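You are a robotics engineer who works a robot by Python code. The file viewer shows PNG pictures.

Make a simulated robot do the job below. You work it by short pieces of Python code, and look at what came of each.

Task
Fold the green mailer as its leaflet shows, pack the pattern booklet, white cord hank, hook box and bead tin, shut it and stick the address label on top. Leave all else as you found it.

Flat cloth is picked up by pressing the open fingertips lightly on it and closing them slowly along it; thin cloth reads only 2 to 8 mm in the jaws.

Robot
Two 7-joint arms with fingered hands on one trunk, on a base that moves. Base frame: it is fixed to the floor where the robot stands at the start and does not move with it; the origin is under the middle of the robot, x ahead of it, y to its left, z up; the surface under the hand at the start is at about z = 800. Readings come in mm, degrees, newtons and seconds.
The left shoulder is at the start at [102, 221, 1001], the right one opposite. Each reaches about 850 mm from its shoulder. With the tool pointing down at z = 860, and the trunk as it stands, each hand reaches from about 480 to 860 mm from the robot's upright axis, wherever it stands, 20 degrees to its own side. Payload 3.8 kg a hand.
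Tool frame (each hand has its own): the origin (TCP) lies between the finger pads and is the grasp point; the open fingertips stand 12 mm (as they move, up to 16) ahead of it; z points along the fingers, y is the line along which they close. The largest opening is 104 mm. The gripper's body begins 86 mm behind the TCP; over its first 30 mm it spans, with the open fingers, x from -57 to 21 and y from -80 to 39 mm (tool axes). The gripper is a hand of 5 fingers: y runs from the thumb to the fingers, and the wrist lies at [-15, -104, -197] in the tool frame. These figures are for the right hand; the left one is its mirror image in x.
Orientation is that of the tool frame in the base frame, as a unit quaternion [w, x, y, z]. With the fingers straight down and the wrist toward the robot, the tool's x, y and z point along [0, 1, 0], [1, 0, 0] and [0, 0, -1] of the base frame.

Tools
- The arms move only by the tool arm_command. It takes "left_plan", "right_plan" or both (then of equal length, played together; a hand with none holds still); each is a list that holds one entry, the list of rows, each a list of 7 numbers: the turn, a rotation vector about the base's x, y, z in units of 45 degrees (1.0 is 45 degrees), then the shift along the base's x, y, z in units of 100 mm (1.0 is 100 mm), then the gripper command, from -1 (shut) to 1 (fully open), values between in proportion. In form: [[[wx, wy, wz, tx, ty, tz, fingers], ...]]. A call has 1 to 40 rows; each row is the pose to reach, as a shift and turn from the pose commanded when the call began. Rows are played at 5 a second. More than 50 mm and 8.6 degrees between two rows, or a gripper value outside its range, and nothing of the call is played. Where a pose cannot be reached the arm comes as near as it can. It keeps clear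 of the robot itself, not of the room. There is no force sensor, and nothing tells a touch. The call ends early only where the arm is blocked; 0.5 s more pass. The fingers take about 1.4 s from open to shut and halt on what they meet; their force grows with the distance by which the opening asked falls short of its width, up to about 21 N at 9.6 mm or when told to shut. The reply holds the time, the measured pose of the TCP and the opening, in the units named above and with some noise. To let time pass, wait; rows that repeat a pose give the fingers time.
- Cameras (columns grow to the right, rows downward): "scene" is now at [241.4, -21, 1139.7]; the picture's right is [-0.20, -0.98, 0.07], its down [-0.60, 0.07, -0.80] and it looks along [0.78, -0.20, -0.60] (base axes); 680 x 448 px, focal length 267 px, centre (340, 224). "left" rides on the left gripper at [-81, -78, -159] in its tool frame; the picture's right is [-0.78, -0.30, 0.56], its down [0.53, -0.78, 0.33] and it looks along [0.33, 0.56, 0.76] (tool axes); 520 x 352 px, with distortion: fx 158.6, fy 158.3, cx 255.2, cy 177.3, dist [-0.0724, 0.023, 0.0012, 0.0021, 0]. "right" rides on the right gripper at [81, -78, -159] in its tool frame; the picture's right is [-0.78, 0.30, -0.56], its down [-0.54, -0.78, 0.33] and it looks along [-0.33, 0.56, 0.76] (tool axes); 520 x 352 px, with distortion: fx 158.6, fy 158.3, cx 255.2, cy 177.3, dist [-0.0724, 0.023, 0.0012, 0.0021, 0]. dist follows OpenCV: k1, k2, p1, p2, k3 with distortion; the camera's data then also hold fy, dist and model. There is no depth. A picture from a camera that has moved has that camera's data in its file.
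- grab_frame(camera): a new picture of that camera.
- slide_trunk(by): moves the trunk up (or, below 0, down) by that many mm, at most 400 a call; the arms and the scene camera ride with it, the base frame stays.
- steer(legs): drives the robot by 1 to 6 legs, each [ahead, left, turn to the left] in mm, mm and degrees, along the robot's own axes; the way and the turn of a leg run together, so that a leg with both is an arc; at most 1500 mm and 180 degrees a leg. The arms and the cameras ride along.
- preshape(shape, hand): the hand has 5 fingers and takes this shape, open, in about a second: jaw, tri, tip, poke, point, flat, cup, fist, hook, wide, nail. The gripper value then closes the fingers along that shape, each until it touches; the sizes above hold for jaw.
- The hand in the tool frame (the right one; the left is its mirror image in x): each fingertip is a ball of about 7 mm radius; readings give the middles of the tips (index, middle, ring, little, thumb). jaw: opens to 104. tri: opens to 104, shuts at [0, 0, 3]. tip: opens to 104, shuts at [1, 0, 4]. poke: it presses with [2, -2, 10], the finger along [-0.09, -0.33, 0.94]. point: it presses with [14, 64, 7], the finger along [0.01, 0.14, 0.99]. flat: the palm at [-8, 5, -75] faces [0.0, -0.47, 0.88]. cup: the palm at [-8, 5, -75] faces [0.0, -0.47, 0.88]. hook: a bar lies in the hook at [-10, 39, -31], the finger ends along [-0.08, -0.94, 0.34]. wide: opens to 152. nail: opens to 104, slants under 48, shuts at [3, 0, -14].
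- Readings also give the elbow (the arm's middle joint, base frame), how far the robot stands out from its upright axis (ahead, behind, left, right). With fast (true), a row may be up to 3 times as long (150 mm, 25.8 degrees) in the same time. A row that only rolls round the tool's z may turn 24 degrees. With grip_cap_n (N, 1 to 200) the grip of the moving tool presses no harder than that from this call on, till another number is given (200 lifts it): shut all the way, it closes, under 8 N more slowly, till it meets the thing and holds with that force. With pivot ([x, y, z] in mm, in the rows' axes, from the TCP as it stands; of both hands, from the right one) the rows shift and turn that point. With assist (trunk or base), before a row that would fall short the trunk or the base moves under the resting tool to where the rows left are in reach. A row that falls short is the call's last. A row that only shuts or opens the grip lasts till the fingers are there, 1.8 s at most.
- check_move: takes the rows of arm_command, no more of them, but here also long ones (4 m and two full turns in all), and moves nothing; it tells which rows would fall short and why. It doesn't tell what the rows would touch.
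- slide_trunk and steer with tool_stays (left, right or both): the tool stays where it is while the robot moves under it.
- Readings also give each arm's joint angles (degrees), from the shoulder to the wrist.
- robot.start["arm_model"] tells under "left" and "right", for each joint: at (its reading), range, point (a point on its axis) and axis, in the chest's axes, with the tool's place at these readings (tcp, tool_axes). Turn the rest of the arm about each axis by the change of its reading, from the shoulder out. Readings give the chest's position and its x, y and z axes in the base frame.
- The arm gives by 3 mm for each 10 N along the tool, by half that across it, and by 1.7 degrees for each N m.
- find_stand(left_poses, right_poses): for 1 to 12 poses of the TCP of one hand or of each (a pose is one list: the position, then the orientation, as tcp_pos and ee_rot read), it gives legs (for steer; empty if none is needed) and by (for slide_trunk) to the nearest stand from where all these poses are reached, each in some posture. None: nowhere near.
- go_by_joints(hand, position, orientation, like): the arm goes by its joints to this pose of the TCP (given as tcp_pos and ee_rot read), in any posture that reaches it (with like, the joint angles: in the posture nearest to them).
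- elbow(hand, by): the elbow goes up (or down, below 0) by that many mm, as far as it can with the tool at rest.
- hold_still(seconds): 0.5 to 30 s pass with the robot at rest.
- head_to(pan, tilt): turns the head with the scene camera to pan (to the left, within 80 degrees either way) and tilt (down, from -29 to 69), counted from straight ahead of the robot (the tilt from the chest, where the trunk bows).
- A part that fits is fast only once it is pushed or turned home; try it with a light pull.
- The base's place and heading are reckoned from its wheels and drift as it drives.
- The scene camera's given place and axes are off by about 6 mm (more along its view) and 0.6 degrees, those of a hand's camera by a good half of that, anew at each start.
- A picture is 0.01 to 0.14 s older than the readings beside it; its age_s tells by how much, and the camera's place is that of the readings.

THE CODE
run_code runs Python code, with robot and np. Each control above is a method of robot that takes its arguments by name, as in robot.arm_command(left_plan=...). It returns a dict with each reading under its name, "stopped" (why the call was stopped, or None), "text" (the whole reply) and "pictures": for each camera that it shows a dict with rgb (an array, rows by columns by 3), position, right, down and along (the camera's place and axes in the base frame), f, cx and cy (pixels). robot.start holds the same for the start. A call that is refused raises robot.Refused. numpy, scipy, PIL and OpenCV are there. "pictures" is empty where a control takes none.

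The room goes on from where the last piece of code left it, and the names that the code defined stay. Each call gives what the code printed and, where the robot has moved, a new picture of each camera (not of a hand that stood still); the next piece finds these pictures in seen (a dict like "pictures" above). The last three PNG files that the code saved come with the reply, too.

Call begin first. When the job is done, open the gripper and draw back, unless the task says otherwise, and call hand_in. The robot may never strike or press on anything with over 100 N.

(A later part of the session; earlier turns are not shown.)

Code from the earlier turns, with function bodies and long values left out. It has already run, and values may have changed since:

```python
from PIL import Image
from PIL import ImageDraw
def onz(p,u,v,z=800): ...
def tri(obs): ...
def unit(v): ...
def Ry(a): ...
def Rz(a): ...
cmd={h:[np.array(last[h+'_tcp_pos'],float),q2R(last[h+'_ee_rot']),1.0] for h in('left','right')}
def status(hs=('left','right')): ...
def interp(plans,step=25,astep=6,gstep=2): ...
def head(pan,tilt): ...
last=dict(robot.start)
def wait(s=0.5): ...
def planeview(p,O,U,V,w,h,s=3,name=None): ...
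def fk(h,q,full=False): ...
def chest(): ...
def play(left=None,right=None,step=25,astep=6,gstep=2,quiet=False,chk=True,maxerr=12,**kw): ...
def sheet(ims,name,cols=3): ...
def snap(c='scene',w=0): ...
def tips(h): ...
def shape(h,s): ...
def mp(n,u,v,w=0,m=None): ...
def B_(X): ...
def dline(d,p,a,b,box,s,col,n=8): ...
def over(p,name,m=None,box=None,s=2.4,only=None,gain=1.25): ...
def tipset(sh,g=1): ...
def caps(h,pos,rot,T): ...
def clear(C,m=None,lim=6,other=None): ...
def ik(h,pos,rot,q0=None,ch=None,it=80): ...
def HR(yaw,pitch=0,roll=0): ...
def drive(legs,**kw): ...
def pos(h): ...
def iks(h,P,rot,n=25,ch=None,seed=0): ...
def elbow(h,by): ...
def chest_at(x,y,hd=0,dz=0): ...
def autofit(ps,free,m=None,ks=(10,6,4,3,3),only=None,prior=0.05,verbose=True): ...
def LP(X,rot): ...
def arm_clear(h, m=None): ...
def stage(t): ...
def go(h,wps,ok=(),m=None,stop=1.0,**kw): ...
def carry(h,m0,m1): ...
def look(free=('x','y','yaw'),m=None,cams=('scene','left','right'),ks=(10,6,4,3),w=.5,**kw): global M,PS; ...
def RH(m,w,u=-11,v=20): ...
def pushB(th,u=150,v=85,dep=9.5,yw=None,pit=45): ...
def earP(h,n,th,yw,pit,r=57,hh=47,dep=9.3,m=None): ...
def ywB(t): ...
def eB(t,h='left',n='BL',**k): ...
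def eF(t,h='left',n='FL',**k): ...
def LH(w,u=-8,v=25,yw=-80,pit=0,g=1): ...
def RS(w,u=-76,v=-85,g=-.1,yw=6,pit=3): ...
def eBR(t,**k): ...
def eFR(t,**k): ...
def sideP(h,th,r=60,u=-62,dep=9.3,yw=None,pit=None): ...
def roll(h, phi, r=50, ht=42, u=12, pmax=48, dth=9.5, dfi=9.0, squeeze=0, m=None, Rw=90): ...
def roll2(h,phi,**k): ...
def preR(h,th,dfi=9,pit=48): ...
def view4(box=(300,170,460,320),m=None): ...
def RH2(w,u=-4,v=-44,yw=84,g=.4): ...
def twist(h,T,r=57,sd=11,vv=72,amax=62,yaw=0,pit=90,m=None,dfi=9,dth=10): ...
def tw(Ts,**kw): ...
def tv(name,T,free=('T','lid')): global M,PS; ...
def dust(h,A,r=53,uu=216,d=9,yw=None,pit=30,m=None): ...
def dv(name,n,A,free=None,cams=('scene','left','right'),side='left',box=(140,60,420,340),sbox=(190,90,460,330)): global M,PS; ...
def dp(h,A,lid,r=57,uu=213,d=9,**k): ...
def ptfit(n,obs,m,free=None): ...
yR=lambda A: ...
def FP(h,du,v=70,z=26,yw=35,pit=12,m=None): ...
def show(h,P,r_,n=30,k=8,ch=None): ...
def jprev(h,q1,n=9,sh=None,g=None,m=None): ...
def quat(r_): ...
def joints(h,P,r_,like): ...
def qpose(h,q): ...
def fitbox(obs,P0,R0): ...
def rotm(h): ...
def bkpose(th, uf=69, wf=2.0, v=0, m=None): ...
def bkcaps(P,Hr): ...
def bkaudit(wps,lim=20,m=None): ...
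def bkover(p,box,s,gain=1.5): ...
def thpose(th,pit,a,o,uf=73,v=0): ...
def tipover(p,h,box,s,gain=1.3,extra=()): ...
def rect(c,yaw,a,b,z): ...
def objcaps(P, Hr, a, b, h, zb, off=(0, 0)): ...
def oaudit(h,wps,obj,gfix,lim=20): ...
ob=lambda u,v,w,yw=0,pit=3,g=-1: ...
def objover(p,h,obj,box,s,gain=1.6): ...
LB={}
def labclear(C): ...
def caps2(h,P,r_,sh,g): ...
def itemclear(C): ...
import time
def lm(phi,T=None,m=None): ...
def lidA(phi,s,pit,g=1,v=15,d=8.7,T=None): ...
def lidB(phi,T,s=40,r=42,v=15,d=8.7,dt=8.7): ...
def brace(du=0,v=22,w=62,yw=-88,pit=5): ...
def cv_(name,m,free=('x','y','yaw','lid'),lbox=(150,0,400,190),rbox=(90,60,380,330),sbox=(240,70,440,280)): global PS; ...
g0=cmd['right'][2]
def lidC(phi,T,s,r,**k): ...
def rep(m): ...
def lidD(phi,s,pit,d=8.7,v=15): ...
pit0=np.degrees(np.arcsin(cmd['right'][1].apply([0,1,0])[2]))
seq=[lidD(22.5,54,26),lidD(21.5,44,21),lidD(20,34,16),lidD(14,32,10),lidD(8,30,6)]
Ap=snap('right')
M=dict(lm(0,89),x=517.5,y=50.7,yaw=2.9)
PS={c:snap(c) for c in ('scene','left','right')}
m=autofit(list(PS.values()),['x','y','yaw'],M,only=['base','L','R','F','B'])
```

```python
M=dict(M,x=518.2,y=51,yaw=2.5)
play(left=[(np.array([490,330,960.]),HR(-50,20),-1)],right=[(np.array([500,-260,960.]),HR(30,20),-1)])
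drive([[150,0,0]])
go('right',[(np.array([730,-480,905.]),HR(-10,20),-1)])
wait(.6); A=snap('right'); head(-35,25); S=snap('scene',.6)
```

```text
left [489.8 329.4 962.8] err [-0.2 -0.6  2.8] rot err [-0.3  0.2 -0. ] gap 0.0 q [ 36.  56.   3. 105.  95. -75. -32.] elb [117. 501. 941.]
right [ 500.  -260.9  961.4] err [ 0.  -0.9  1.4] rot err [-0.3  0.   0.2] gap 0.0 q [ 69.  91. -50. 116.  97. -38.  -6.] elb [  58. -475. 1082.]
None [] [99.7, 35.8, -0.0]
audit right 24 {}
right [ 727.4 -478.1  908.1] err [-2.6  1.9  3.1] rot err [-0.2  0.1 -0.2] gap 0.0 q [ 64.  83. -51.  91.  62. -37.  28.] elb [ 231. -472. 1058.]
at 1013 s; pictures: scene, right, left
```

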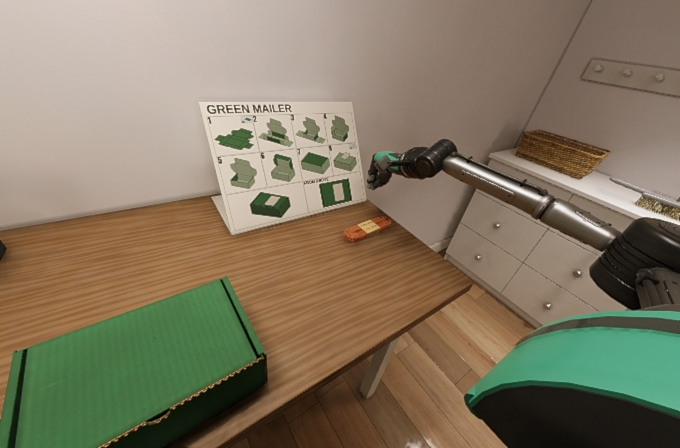

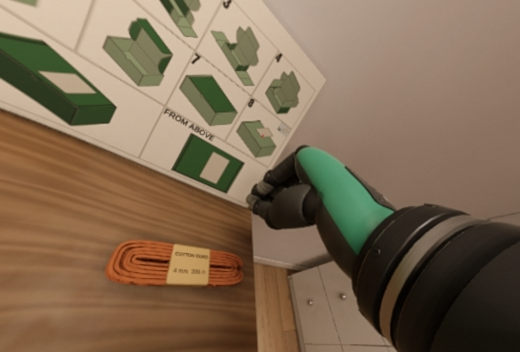

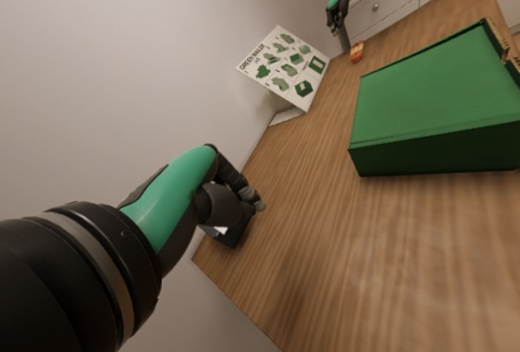

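```python
bl=onz(S,232,235,801); br=onz(S,367,200,801); tr,e=tri([(S,352.5,101),(A,326.5,79)]); br2,e2=tri([(S,367,200),(A,247,207)]); print(bl,br,br2,tr,e,e2)
U=unit(br-bl); V=(br-tr)-U*((br-tr)@U); Hh=np.linalg.norm(V); V=V/Hh; Wd=np.linalg.norm(br-bl); print(Wd,Hh)
im=planeview(A,bl-V*190,U,V,Wd,195,s=4.2); im=Image.fromarray(np.clip(np.array(im)*1.5,0,255).astype(np.uint8)); im.save('b58.png')
im=planeview(A,bl-V*100+U*260,U,V,140,100,s=10); im=Image.fromarray(np.clip(np.array(im)*1.5,0,255).astype(np.uint8)); im.save('b59.png'); time.sleep(.5)
```

```text
[ 801.7 -122.   801. ] [ 811.1 -547.8  801. ] [ 809.3 -544.   803.6] [ 950.1 -535.3 1067.1] [0.6, 0.6] [1.5, 1.5]
425.9203093250441 300.35597665549807
at 1013 s; pictures: b58.png, b59.png
```

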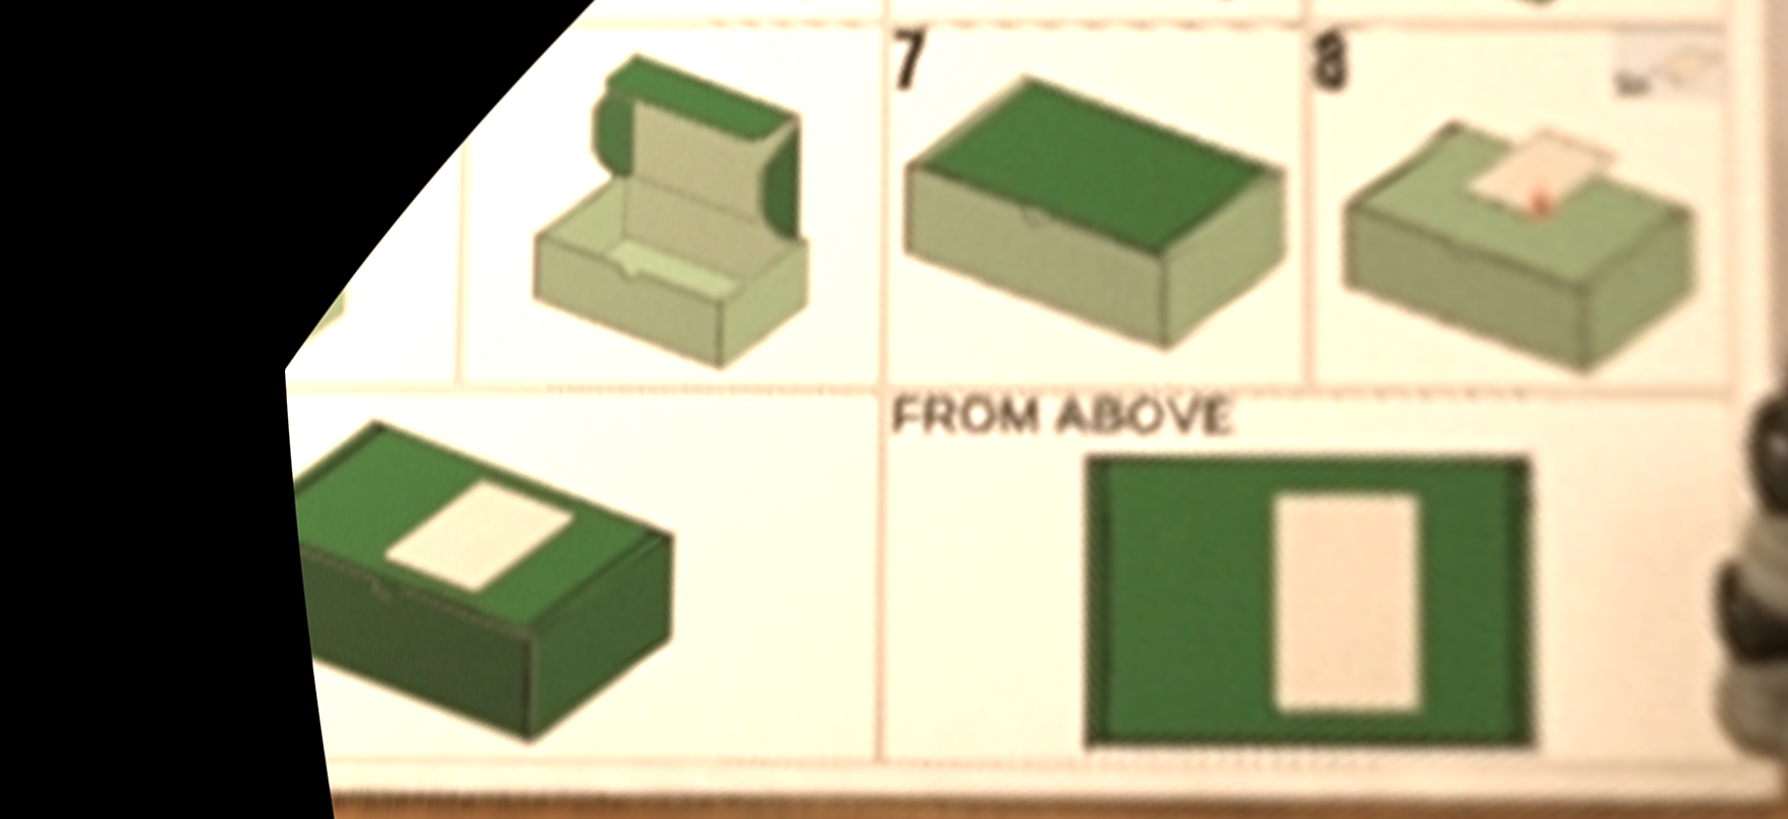

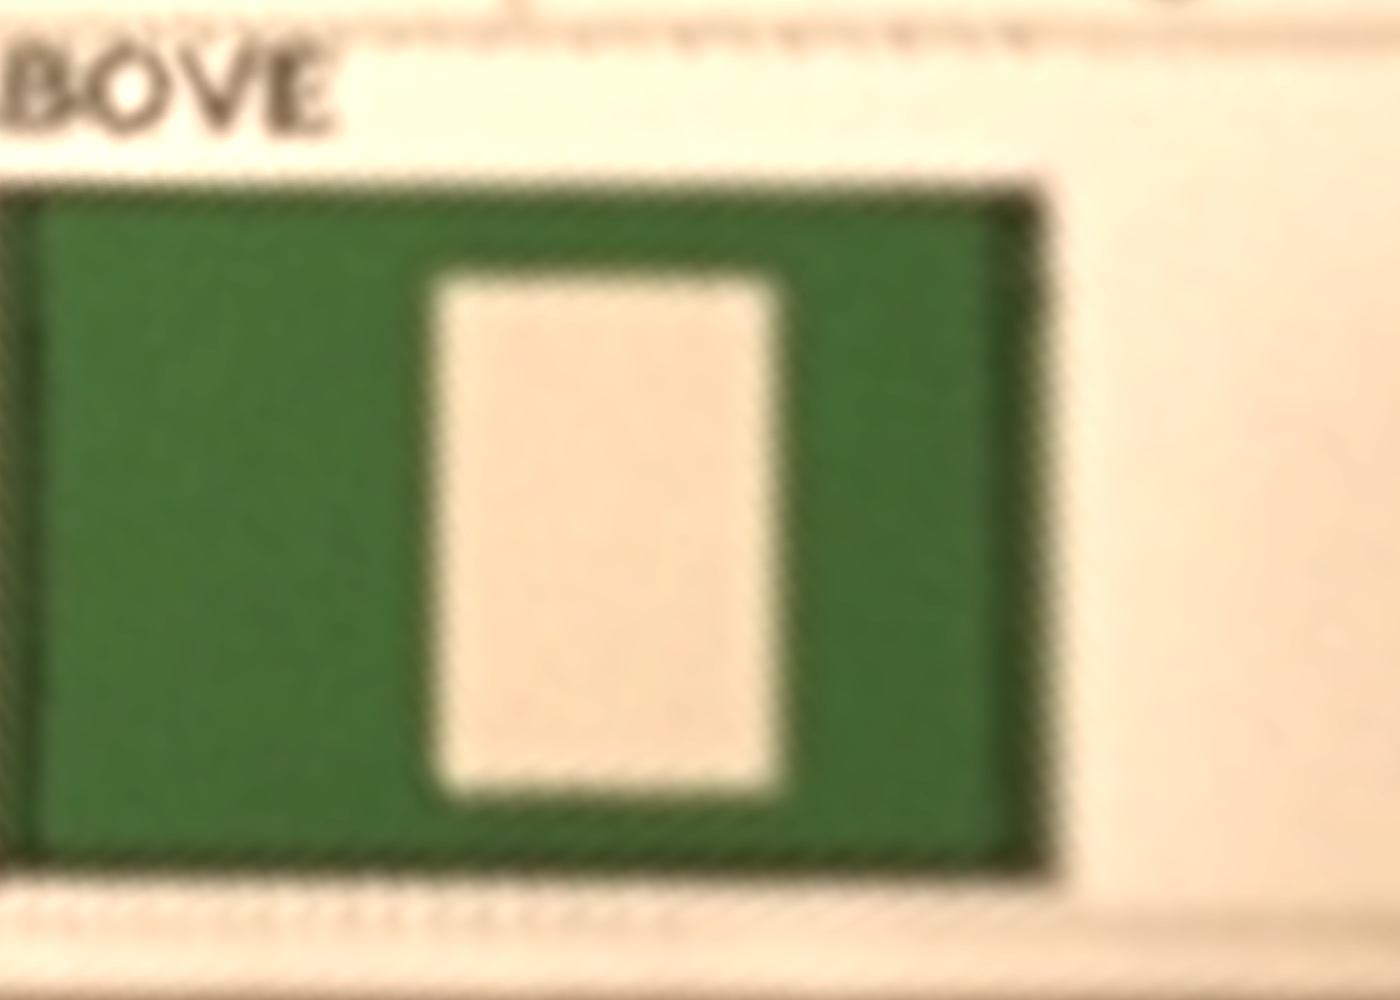

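```python
go('right',[(np.array([620,-400,960.]),HR(15,10),-1)])
shape('left','tri'); play(left=[(None,None,-.6)])
drive([[0,75,0]]); head(22,32)
rl=HR(-3.3,62); Cl=np.array([807,335.8,875.3]); Pl=Cl-rl.apply([0,0,3.3])
def armz(h,q):
    c,C=chest(); _,_,pts,_=fk(h,q,True); return (pts@C.T+c)[[3,5]].round()
for a,q,el in iks('left',Pl,rl,n=40)[:14]: print(round(a),q.round(),el.round())
status(['left'])
```

```text
audit right 15 {}
right [ 622.2 -400.1  959. ] err [ 2.2 -0.1 -1. ] rot err [-0.2 -0.   0.1] gap 0.0 q [ 66. 100. -48. 107. 103. -47.  -8.] elb [ 166. -474. 1114.]
left tri 95.2 [[-6.7, 53.1, 4.1], [8.9, 51.7, 3.2], [25.2, -7.8, -56.7], [36.9, -7.7, -61.4], [-0.6, -58.3, 2.1]]
left [641.6 327.9 960.1] err [0.1 0.  0. ] rot err [0. 0. 0.] gap 21.8 q [ 36.  56.   3. 105.  95. -75. -32.] elb [268. 505. 942.]
None [] [101.0, 111.1, -0.2]
46 [ 26.  24. -15.  98. -44. -15.  68.] [268. 447. 823.]
46 [ 49.  51. -55.  98. -54. -38. 112.] [311. 545. 925.]
46 [ 66.  55. -77.  98. -51. -46. 121.] [333. 558. 970.]
46 [ 37.  42. -36.  98. -56. -29. 100.] [291. 518. 880.]
46 [ 27.  27. -17.  98. -48. -16.  75.] [270. 458. 829.]
46 [ 55.  53. -63.  98. -53. -41. 115.] [320. 552. 943.]
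46 [ 58.  54. -67.  98. -53. -42. 117.] [323. 554. 951.]
35 [24. 12. -4. 98. -5. -9. 18.] [262. 392. 804.]
35 [ 69.  56. -81.  98. 129.  47. -58.] [337. 559. 978.]
35 [24. 12. -4. 98. -4. -9. 16.] [262. 391. 803.]
32 [24.  9. -2. 98.  8. -9.  2.] [262. 379. 801.]
31 [  96.   53. -116.   98.  -44.  -58.  134.] [ 370.  553. 1044.]
26 [ 24.   3.   3.  98.  31. -11. -28.] [263. 350. 798.]
24 [  26.   22.  -13.   98.  140.   13. -117.] [267. 439. 819.]
left [642.7 400.  961.8] err [ 0.  -0.5  0.1] rot err [0. 0. 0.] gap 21.8 q [ 36.  56.   3. 105.  95. -75. -32.] elb [271. 577. 943.]
at 1024 s; pictures: scene, right, left
```

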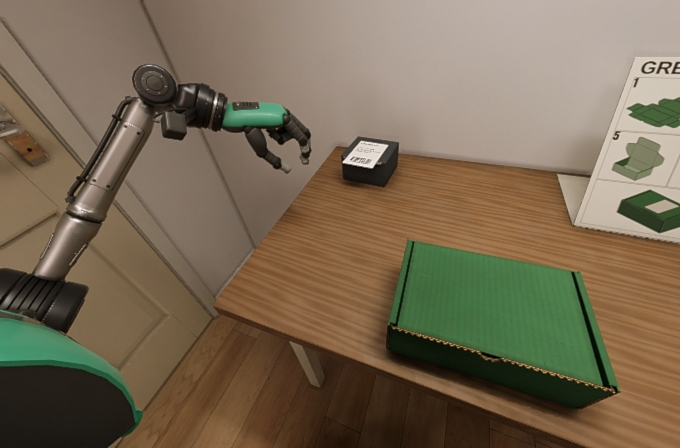

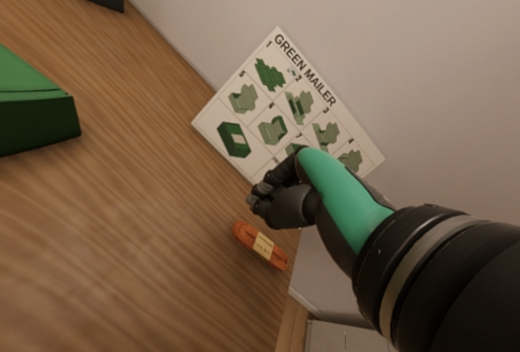

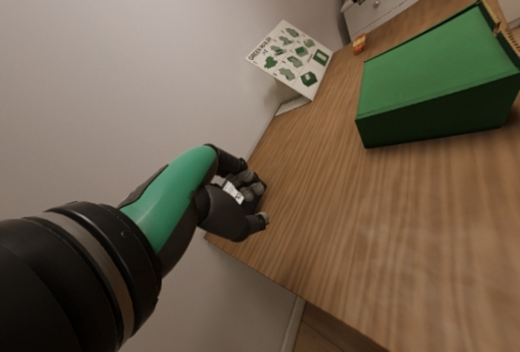

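```python
ex=Rz(-3.3).apply([1,0,0])
wps=[(np.array([690,380,975.]),HR(5,15),-.55),(np.array([735,350,960.]),HR(5,45),-.55),(Pl-55*ex+[0,0,30],rl,-.55),(Pl-50*ex,rl,-.55)]
q=None
for P,r_,g in interp({'left':wps},40,12)['left']:
    q,e,el=ik('left',P,r_,q); print(P.round(),q.round(),round(e,1),labclear(caps('left',P,r_,tipset('tri',g))))
go('left',wps,astep=5); print(arm_clear('left'))
wait(.6); A0=snap('left'); S1=snap('scene')
lab=[(LB[a],LB[b]) for a,b in (('nl','nr'),('nr','fr'),('fr','fl'),('fl','nl'))]
sheet([tipover(A0,'left',(200,130,360,260),5.5,extra=lab),tipover(S1,'left',(310,120,420,200),8,extra=lab)],'b60.png',2); time.sleep(.5)
```

```text
[652. 396. 964.] [ 35.  58.   1. 110.  86. -69. -17.] 0.0 (('middle2', np.float64(146.9)), ('middle2', np.float64(174.3)))
[662. 392. 967.] [ 37.  60.  -2. 115.  74. -67.  -1.] 0.0 (('middle2', np.float64(140.3)), ('middle2', np.float64(166.8)))
[671. 388. 970.] [ 42.  60.  -9. 118.  62. -69.  16.] 0.0 (('middle2', np.float64(134.7)), ('middle2', np.float64(160.2)))
[681. 384. 972.] [ 49.  58. -16. 119.  49. -76.  29.] 0.2 (('middle2', np.float64(130.1)), ('middle2', np.float64(154.5)))
[690. 380. 975.] [ 56.  53. -23. 119.  38. -86.  40.] 0.1 (('index2', np.float64(125.7)), ('index2', np.float64(149.0)))
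[705. 370. 970.] [ 50.  53. -24. 122.  28. -76.  45.] 0.1 (('middle2', np.float64(115.2)), ('index2', np.float64(136.9)))
[720. 360. 965.] [ 44.  53. -25. 124.  14. -67.  50.] 0.1 (('middle2', np.float64(105.7)), ('index2', np.float64(125.5)))
[735. 350. 960.] [ 39.  50. -27. 123.  -3. -58.  57.] 0.2 (('thumb2', np.float64(90.3)), ('index2', np.float64(115.0)))
[742. 345. 933.] [ 29.  48. -25. 120. -19. -43.  66.] 0.0 (('thumb2', np.float64(64.8)), ('middle2', np.float64(92.6)))
[749. 339. 907.] [ 21.  40. -19. 113. -42. -27.  78.] 0.0 (('thumb2', np.float64(43.8)), ('middle2', np.float64(72.1)))
[754. 339. 877.] [ 19.  34. -17. 109. -51. -22.  82.] 0.1 (('middle2', np.float64(23.8)), ('middle2', np.float64(54.4)))
audit left 28 {}
left [754.8 336.8 877.9] err [ 0.6 -2.   1.1] rot err [-0.2  0.1  0.3] gap 23.8 q [ 18.  30. -15. 109. -47. -20.  75.] elb [223. 473. 828.]
{'table': ('forearm', 13.8)}
at 1030 s; pictures: scene, left, b60.png
```

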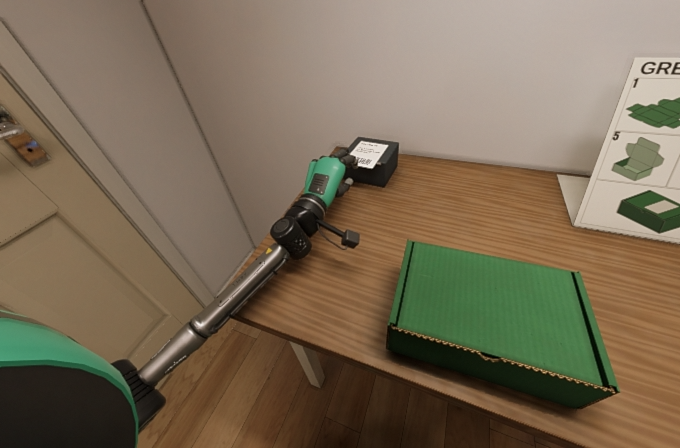

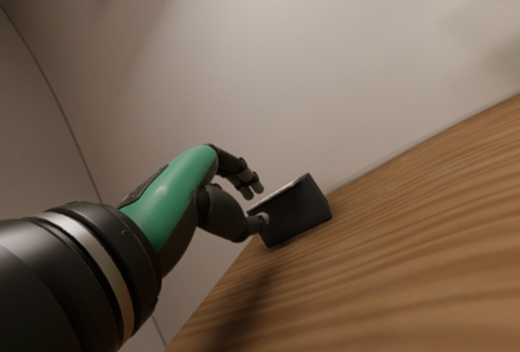

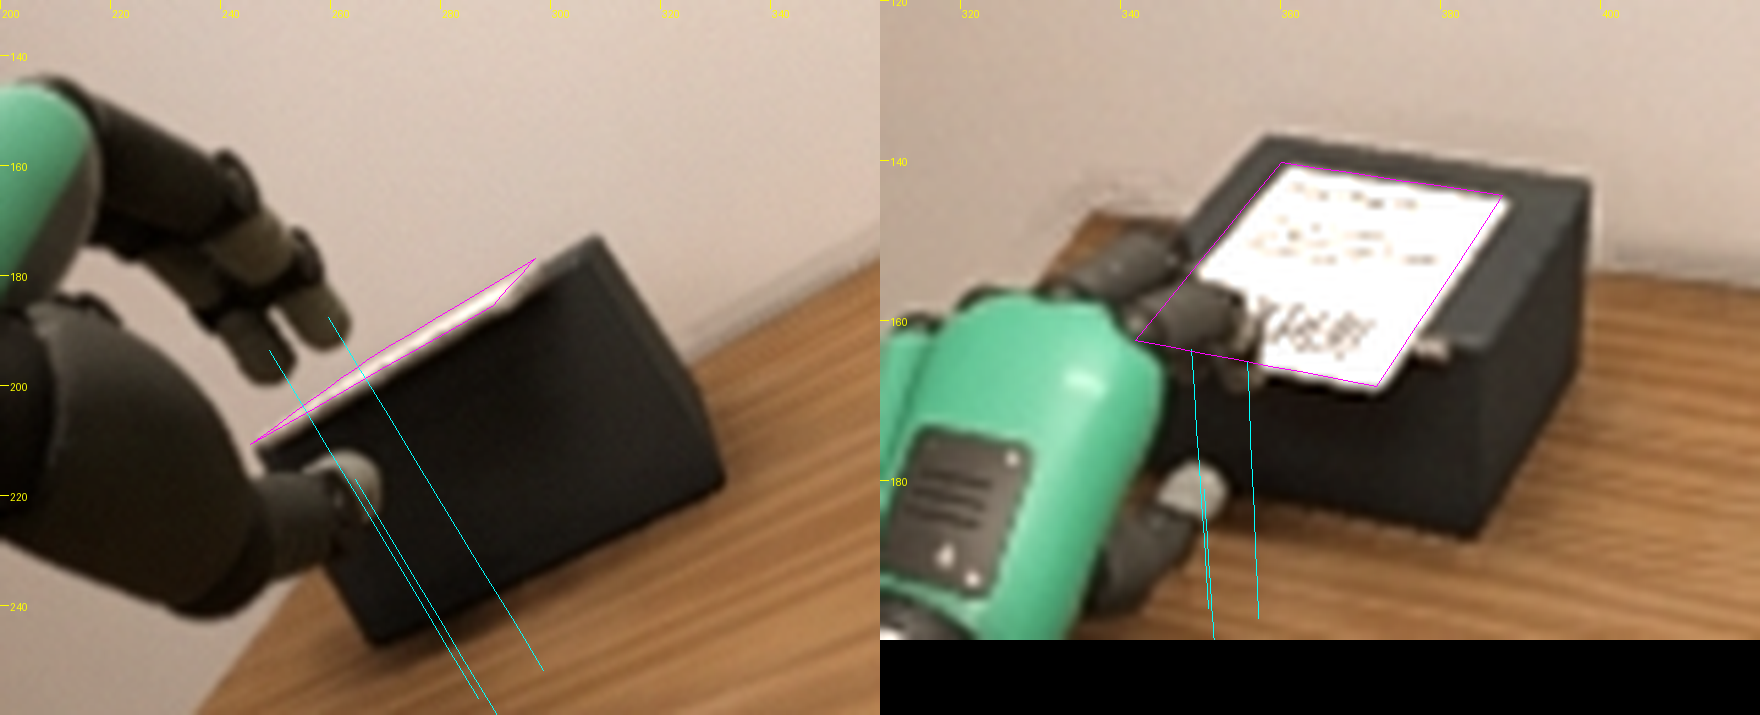

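```python
elbow('left',100); print(arm_clear('left'))
Cl=np.array([807.5,336.3,874.8]); Pl=Cl-rl.apply([0,0,3.3])
play(left=[(Pl-20*ex,rl,-.6),(Pl,rl,-.6)],step=7); e=pos('left')-Pl
if np.abs(e).max()>1.2: play(left=[(Pl-e,rl,-.6)])
print(tips('left')[[0,1,4]],arm_clear('left'))
A1=snap('left',.5)
play(left=[(None,None,-1),(None,None,-1)],grip_cap_n=8); wait(.8); print(last['left_fingertips'],last['left_finger_gap'])
A2=snap('left'); S1=snap('scene')
sheet([over(A1,None,0,box=(210,140,330,240),s=5,gain=1.5),over(A2,None,0,box=(210,140,330,240),s=5,gain=1.5),over(S1,None,0,box=(320,120,410,195),s=6.7,gain=1.2)],'b61.png',3); time.sleep(.5)
```

```text
None []
left [754.8 337.6 876.8] err [ 0.6 -1.2 -0. ] rot err [-0.3  0.   0.3] gap 23.8 q [ 40.  57. -50. 109. -54. -42. 110.] elb [276. 564. 931.]
{'table': ('wristhouse', 23.0)}
left [803.9 335.4 876.2] err [-0.7 -1.1 -0.1] rot err [-0.3  0.   0.3] gap 22.6 q [ 46.  49. -51.  98. -55. -36. 110.] elb [306. 539. 916.]
[[815.4 328.  890.4]
 [816.6 343.7 890.4]
 [797.5 335.8 857.7]] {'table': ('wristhouse', 22.2)}
left [804.4 335.2 877.3] err [-0.2 -1.3  1. ] rot err [-0.2 -0.2  0.2] gap 3.5 q [ 46.  49. -51.  97. -55. -36. 110.] elb [306. 539. 916.]
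[[-8.6, 7.1, 3.3], [9.1, 8.8, 2.9], [24.6, -5.1, -64.9], [35.9, -5.6, -69.9], [0.4, -7.1, 1.8]] 3.4
at 1037 s; pictures: scene, left, b61.png
```

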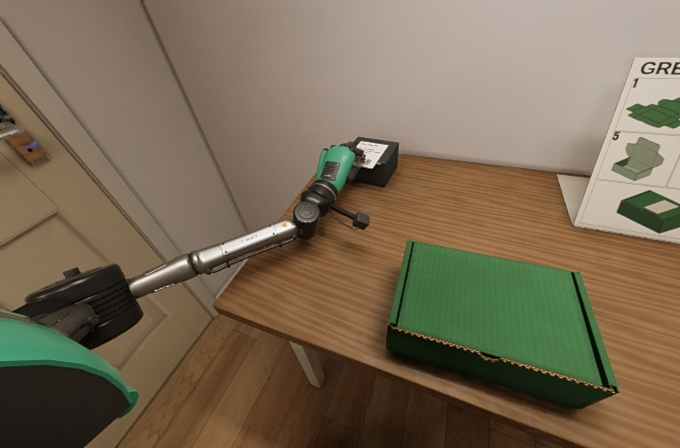

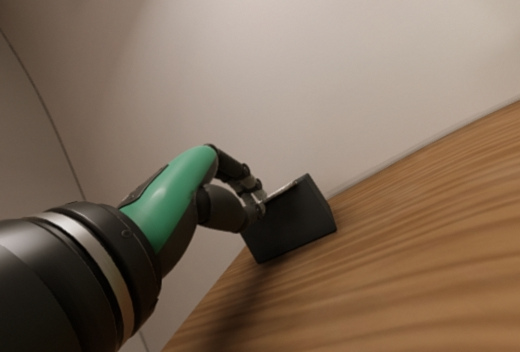

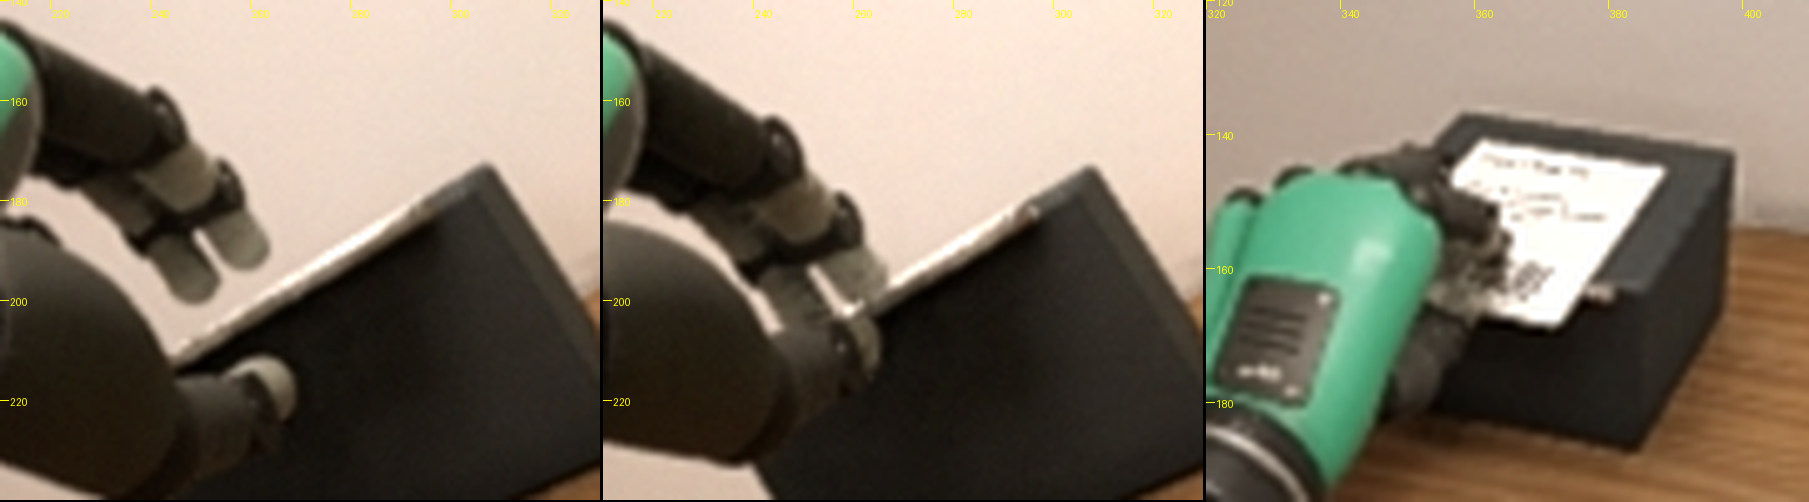

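```python
P0=cmd['left'][0].copy()
play(left=[(P0+[-1,0,6],None,-1),(P0+[-4,0,20],None,-1)],step=3,grip_cap_n=12); wait(.6); print(last['left_fingertips'],last['left_finger_gap'])
A2=snap('left'); S1=snap('scene')
sheet([over(A2,None,0,box=(210,140,350,270),s=6,gain=1.5),tipover(S1,'left',(320,115,410,195),9.5,gain=1.2,extra=lab)],'b62.png',2); time.sleep(.5)
```

```text
left [798.1 336.1 894.5] err [-2.5 -0.4 -1.8] rot err [-0.3 -0.   0.1] gap 0.9 q [ 47.  51. -50. 101. -50. -37. 106.] elb [306. 548. 922.]
[[-8.6, 5.8, 3.4], [9.0, 6.0, 3.5], [24.6, -5.1, -64.9], [37.2, -4.7, -69.8], [0.2, -4.9, 2.4]] 0.8
at 1040 s; pictures: scene, left, b62.png
```

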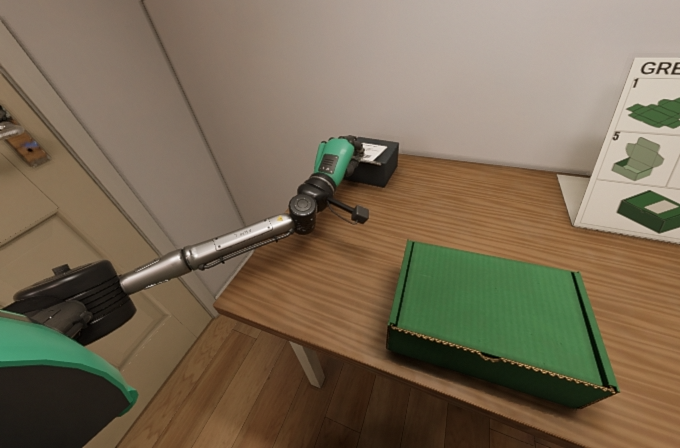

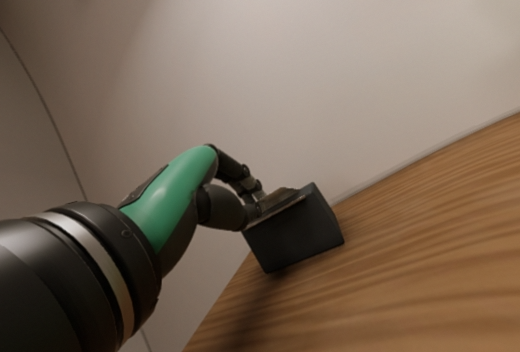

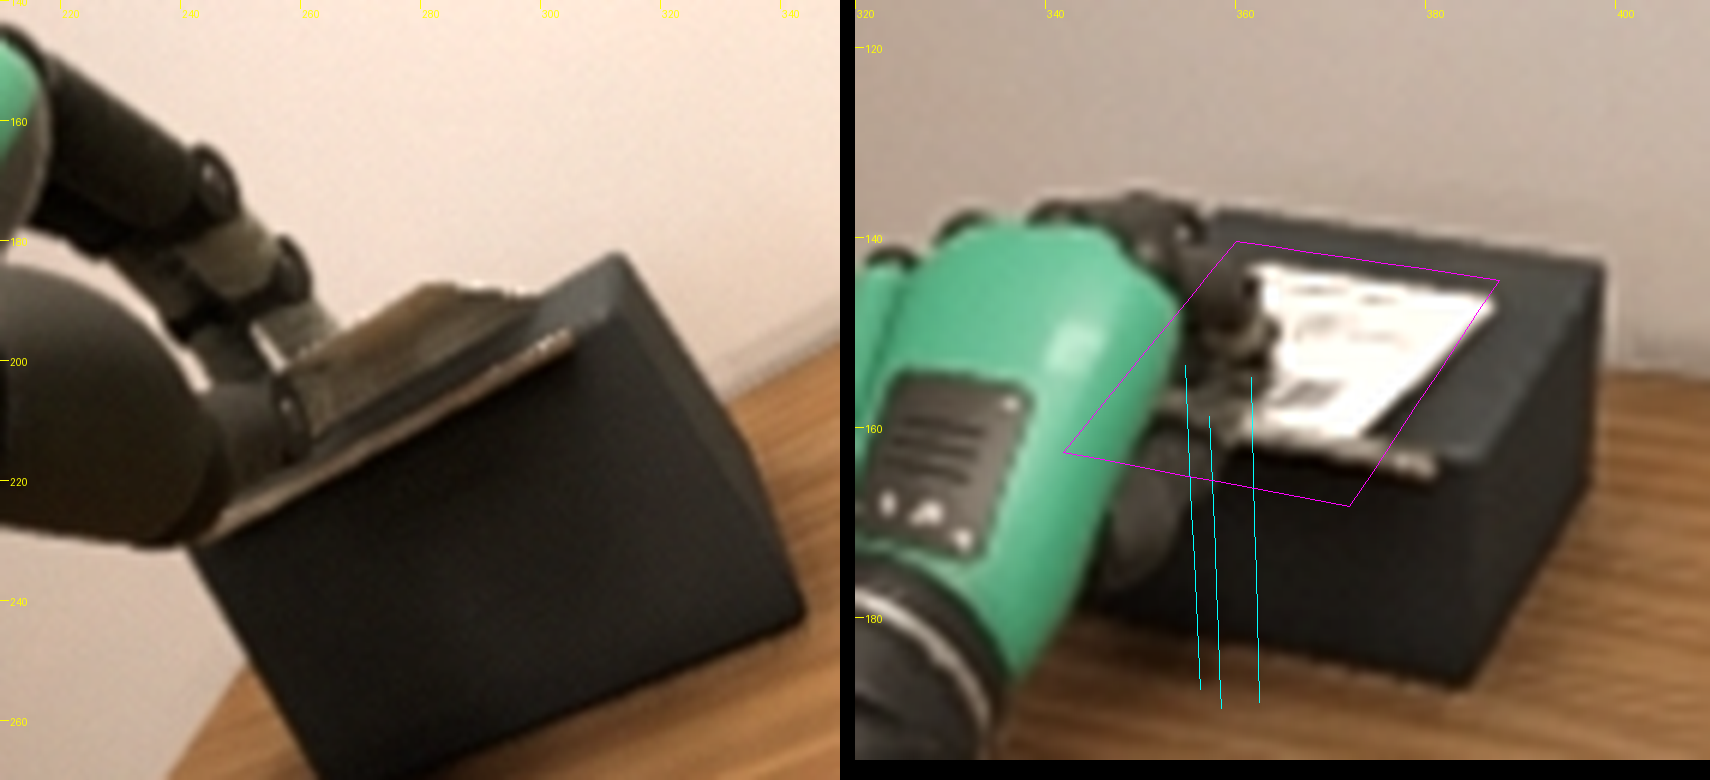

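```python
play(left=[(P0+[-12,0,60],None,-1),(P0+[-40,0,100],None,-1)],step=6); wait(.8); print(last['left_fingertips'],last['left_finger_gap'])
A2=snap('left'); S1=snap('scene')
sheet([over(A2,None,0,box=(220,150,340,260),s=7.5,gain=1.5),over(S1,None,0,box=(320,80,410,170),s=9.2,gain=1.2)],'b63.png',2); time.sleep(.5)
```

```text
left [764.5 336.  975.7] err [-0.1 -0.5 -0.6] rot err [-0.3  0.1  0.2] gap 0.7 q [ 52.  61. -49. 116. -32. -42.  94.] elb [295. 580. 967.]
[[-8.6, 5.8, 3.4], [7.9, 6.3, 2.9], [24.6, -5.1, -64.9], [37.2, -4.7, -69.8], [-0.5, -4.3, 1.9]] 0.7
at 1045 s; pictures: scene, left, b63.png
```

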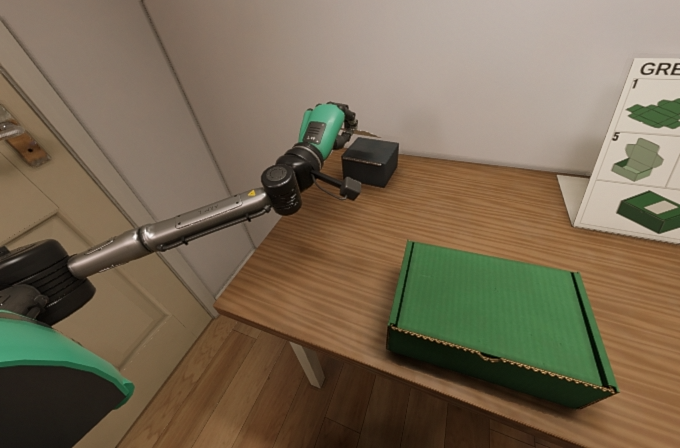

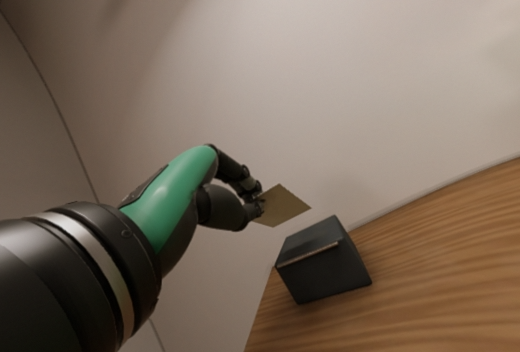

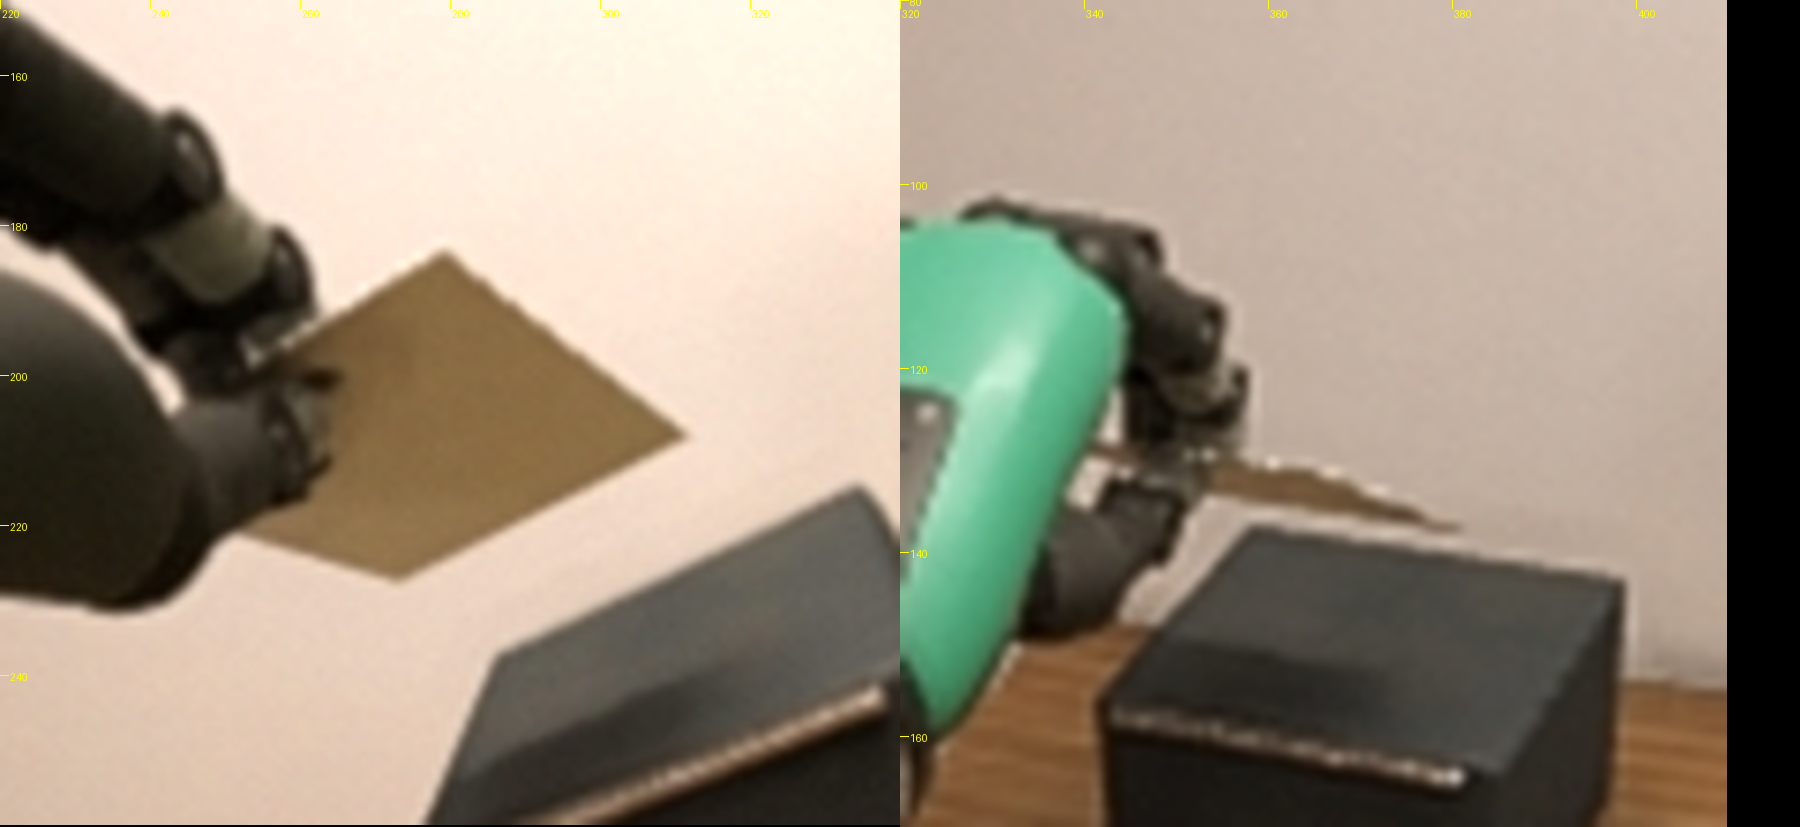

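```python
LL,LW=113.5,76.5
Pb,Rb=fitbox([(A2,(0,-LW/2,0),(279.3,183.3)),(A2,(LL,-LW/2,0),(311.8,208)),(A2,(LL,LW/2,0),(273.3,227.3)),(S1,(0,-LW/2,0),(365.5,131.3)),(S1,(LL,-LW/2,0),(381.3,137.3))],pos('left'),Rz(-3)*Ry(30))
print(Pb,Rb.as_euler('ZYX',degrees=True)); Hr=rotm('left'); lb_p=Hr.inv().apply(Pb-pos('left')); lb_r=Hr.inv()*Rb; print(lb_p,Rb.inv().apply(tips('left')-Pb).round(1))
ZL=882.3
def labpose(th,rel=0,uf=LL/2,dz=0,v=-20):
    # label with far edge on the lid, sloping th; hand pitched 'rel' steeper than its free hold
    rB=Rz(M['yaw'])*Ry(th); far=mp('base',uf,v,0); far[2]=ZL+dz; Pn=far-rB.apply([LL,0,0])
    piv=np.array([0,0.8,2.8]); pl=lb_r.inv().apply(piv-lb_p); Hr=Rz(M['yaw'])*Ry(th+rel)*lb_r.inv()
    return (Pn+rB.apply(pl)-Hr.apply(piv),Hr,-1)
for th,rel in ((35,0),(25,0),(25,8),(20,10),(15,14),(12,17),(12,22),(10,22)):
    P,Hr,_=labpose(th,rel); print(th,rel,B_(P).round(),round(np.degrees(np.arcsin(Hr.apply([0,1,0])[2]))),clear(caps('left',P,Hr,tipset('tri',-1)),M,15))
for bx,by in ((-130,-80),(-150,-60),(-150,-120),(-100,-120)):
    ch=chest_at(bx,by); P,Hr,_=labpose(15,14); q,e,el=ik('left',P,Hr,ch=ch); print(bx,by,q.round(),round(e,1),el.round())
```

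```text
res [-0.4  0.3 -0.  -0.  -0.6  0.2  0.8  0.   1.   0.3]
[755.1 336.4 982.8] [-3.9 31.2  0.5]
[  0.1   1.9 -11.9] [[ 15.2  -8.5   4.9]
 [ 14.5   8.    5. ]
 [-52.8  23.6 -10.4]
 [-57.9  36.1 -10.6]
 [ 14.1  -0.6  -5.4]]
35 0 [-27. -20. 939.] 58 {}
25 0 [-36. -20. 924.] 68 {}
25 8 [-36. -20. 924.] 60 {}
20 10 [-39. -20. 916.] 63 {}
15 14 [-42. -20. 908.] 64 {'F': ('thumb2', 11.7), 'lid': ('thumb2', 10.2), 'T': ('thumb2', 11.6)}
12 17 [-43. -20. 903.] 64 {'F': ('thumb2', 6.7), 'lid': ('thumb2', 5.1), 'T': ('thumb2', 6.5)}
12 22 [-43. -20. 903.] 59 {'F': ('thumb2', 10.1), 'lid': ('thumb2', 5.4), 'T': ('thumb2', 9.0)}
10 22 [-43. -20. 900.] 61 {'F': ('thumb2', 5.3), 'lid': ('thumb2', 1.9), 'T': ('thumb2', 4.6)}
-130 -80 [ 45.  40. -60. 116. -52. -65.  89.] 0.0 [ 80. 309. 884.]
-150 -60 [ 48.  35. -60. 111. -52. -64.  88.] 0.0 [ 77. 307. 880.]
-150 -120 [ 45.  45. -56. 115. -50. -60.  93.] 0.0 [ 52. 290. 898.]
-100 -120 [ 40.  50. -57. 124. -52. -65.  93.] 0.1 [ 78. 308. 902.]
at 1045 s; pictures: none, as the robot has not moved
```

```python
drive([[-231,-191,0]]); cmd['left'][2]=-1; cmd['right'][2]=-1
head(12,32); wait(.5); PS={c:snap(c) for c in ('scene','left','right')}
M=autofit(list(PS.values()),['x','y','yaw'],M,only=['base','L','R','F','B'])
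go('left',[labpose(31,0,dz=40),labpose(31,0,dz=12)],step=12); print(arm_clear('left'))
go('right',[(np.array([520,-230,960.]),HR(80,15),-1)])
wait(.6); PS={c:snap(c) for c in ('scene','left','right')}
def labover(p,box,s,gain=1.4):
    im=over(p,None,M,box=box,s=s,gain=gain,only=['base','L','R','F','B','lid','L1','R1']); d=ImageDraw.Draw(im,'RGBA'); b=np.array(box[:2])
    Hr=rotm('left'); Pn=pos('left')+Hr.apply(lb_p); rB=Hr*lb_r; c=[Pn+rB.apply(x) for x in ((0,LW/2,0),(LL,LW/2,0),(LL,-LW/2,0),(0,-LW/2,0))]
    for i in range(4): dline(d,p,c[i],c[(i+1)%4],b,s,(0,255,255,220))
    for a,e in rect(mp('base',0,-20),M['yaw'],LL,LW,ZL): dline(d,p,a,e,b,s,(255,255,0,220))
    return im
sheet([labover(PS['left'],(200,150,420,320),4),labover(PS['right'],(110,60,290,220),4.3),labover(PS['scene'],(260,130,420,250),5.5)],'b64.png',2); time.sleep(.5)
```

```text
None [] [-134.0, -79.1, -0.0]
fit {'x': 512.2, 'y': 49.6, 'yaw': 2.4} n 90 rms 0.75
audit left 16 {}
left [480.7  29.  946.4] err [-1.5  0.7  0.9] rot err [-0.1  0.1  0. ] gap 0.5 q [ 50.  41. -59. 121. -42. -68.  82.] elb [100. 315. 898.]
{}
audit right 32 {}
right [ 519.3 -231.8  959.7] err [-0.7 -1.8 -0.3] rot err [-0.2 -0.2 -0.1] gap 0.0 q [ 87.  33. -49.  58. 106. -83. -59.] elb [ 199. -441. 1031.]
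at 1057 s; pictures: scene, right, left, b64.png
```

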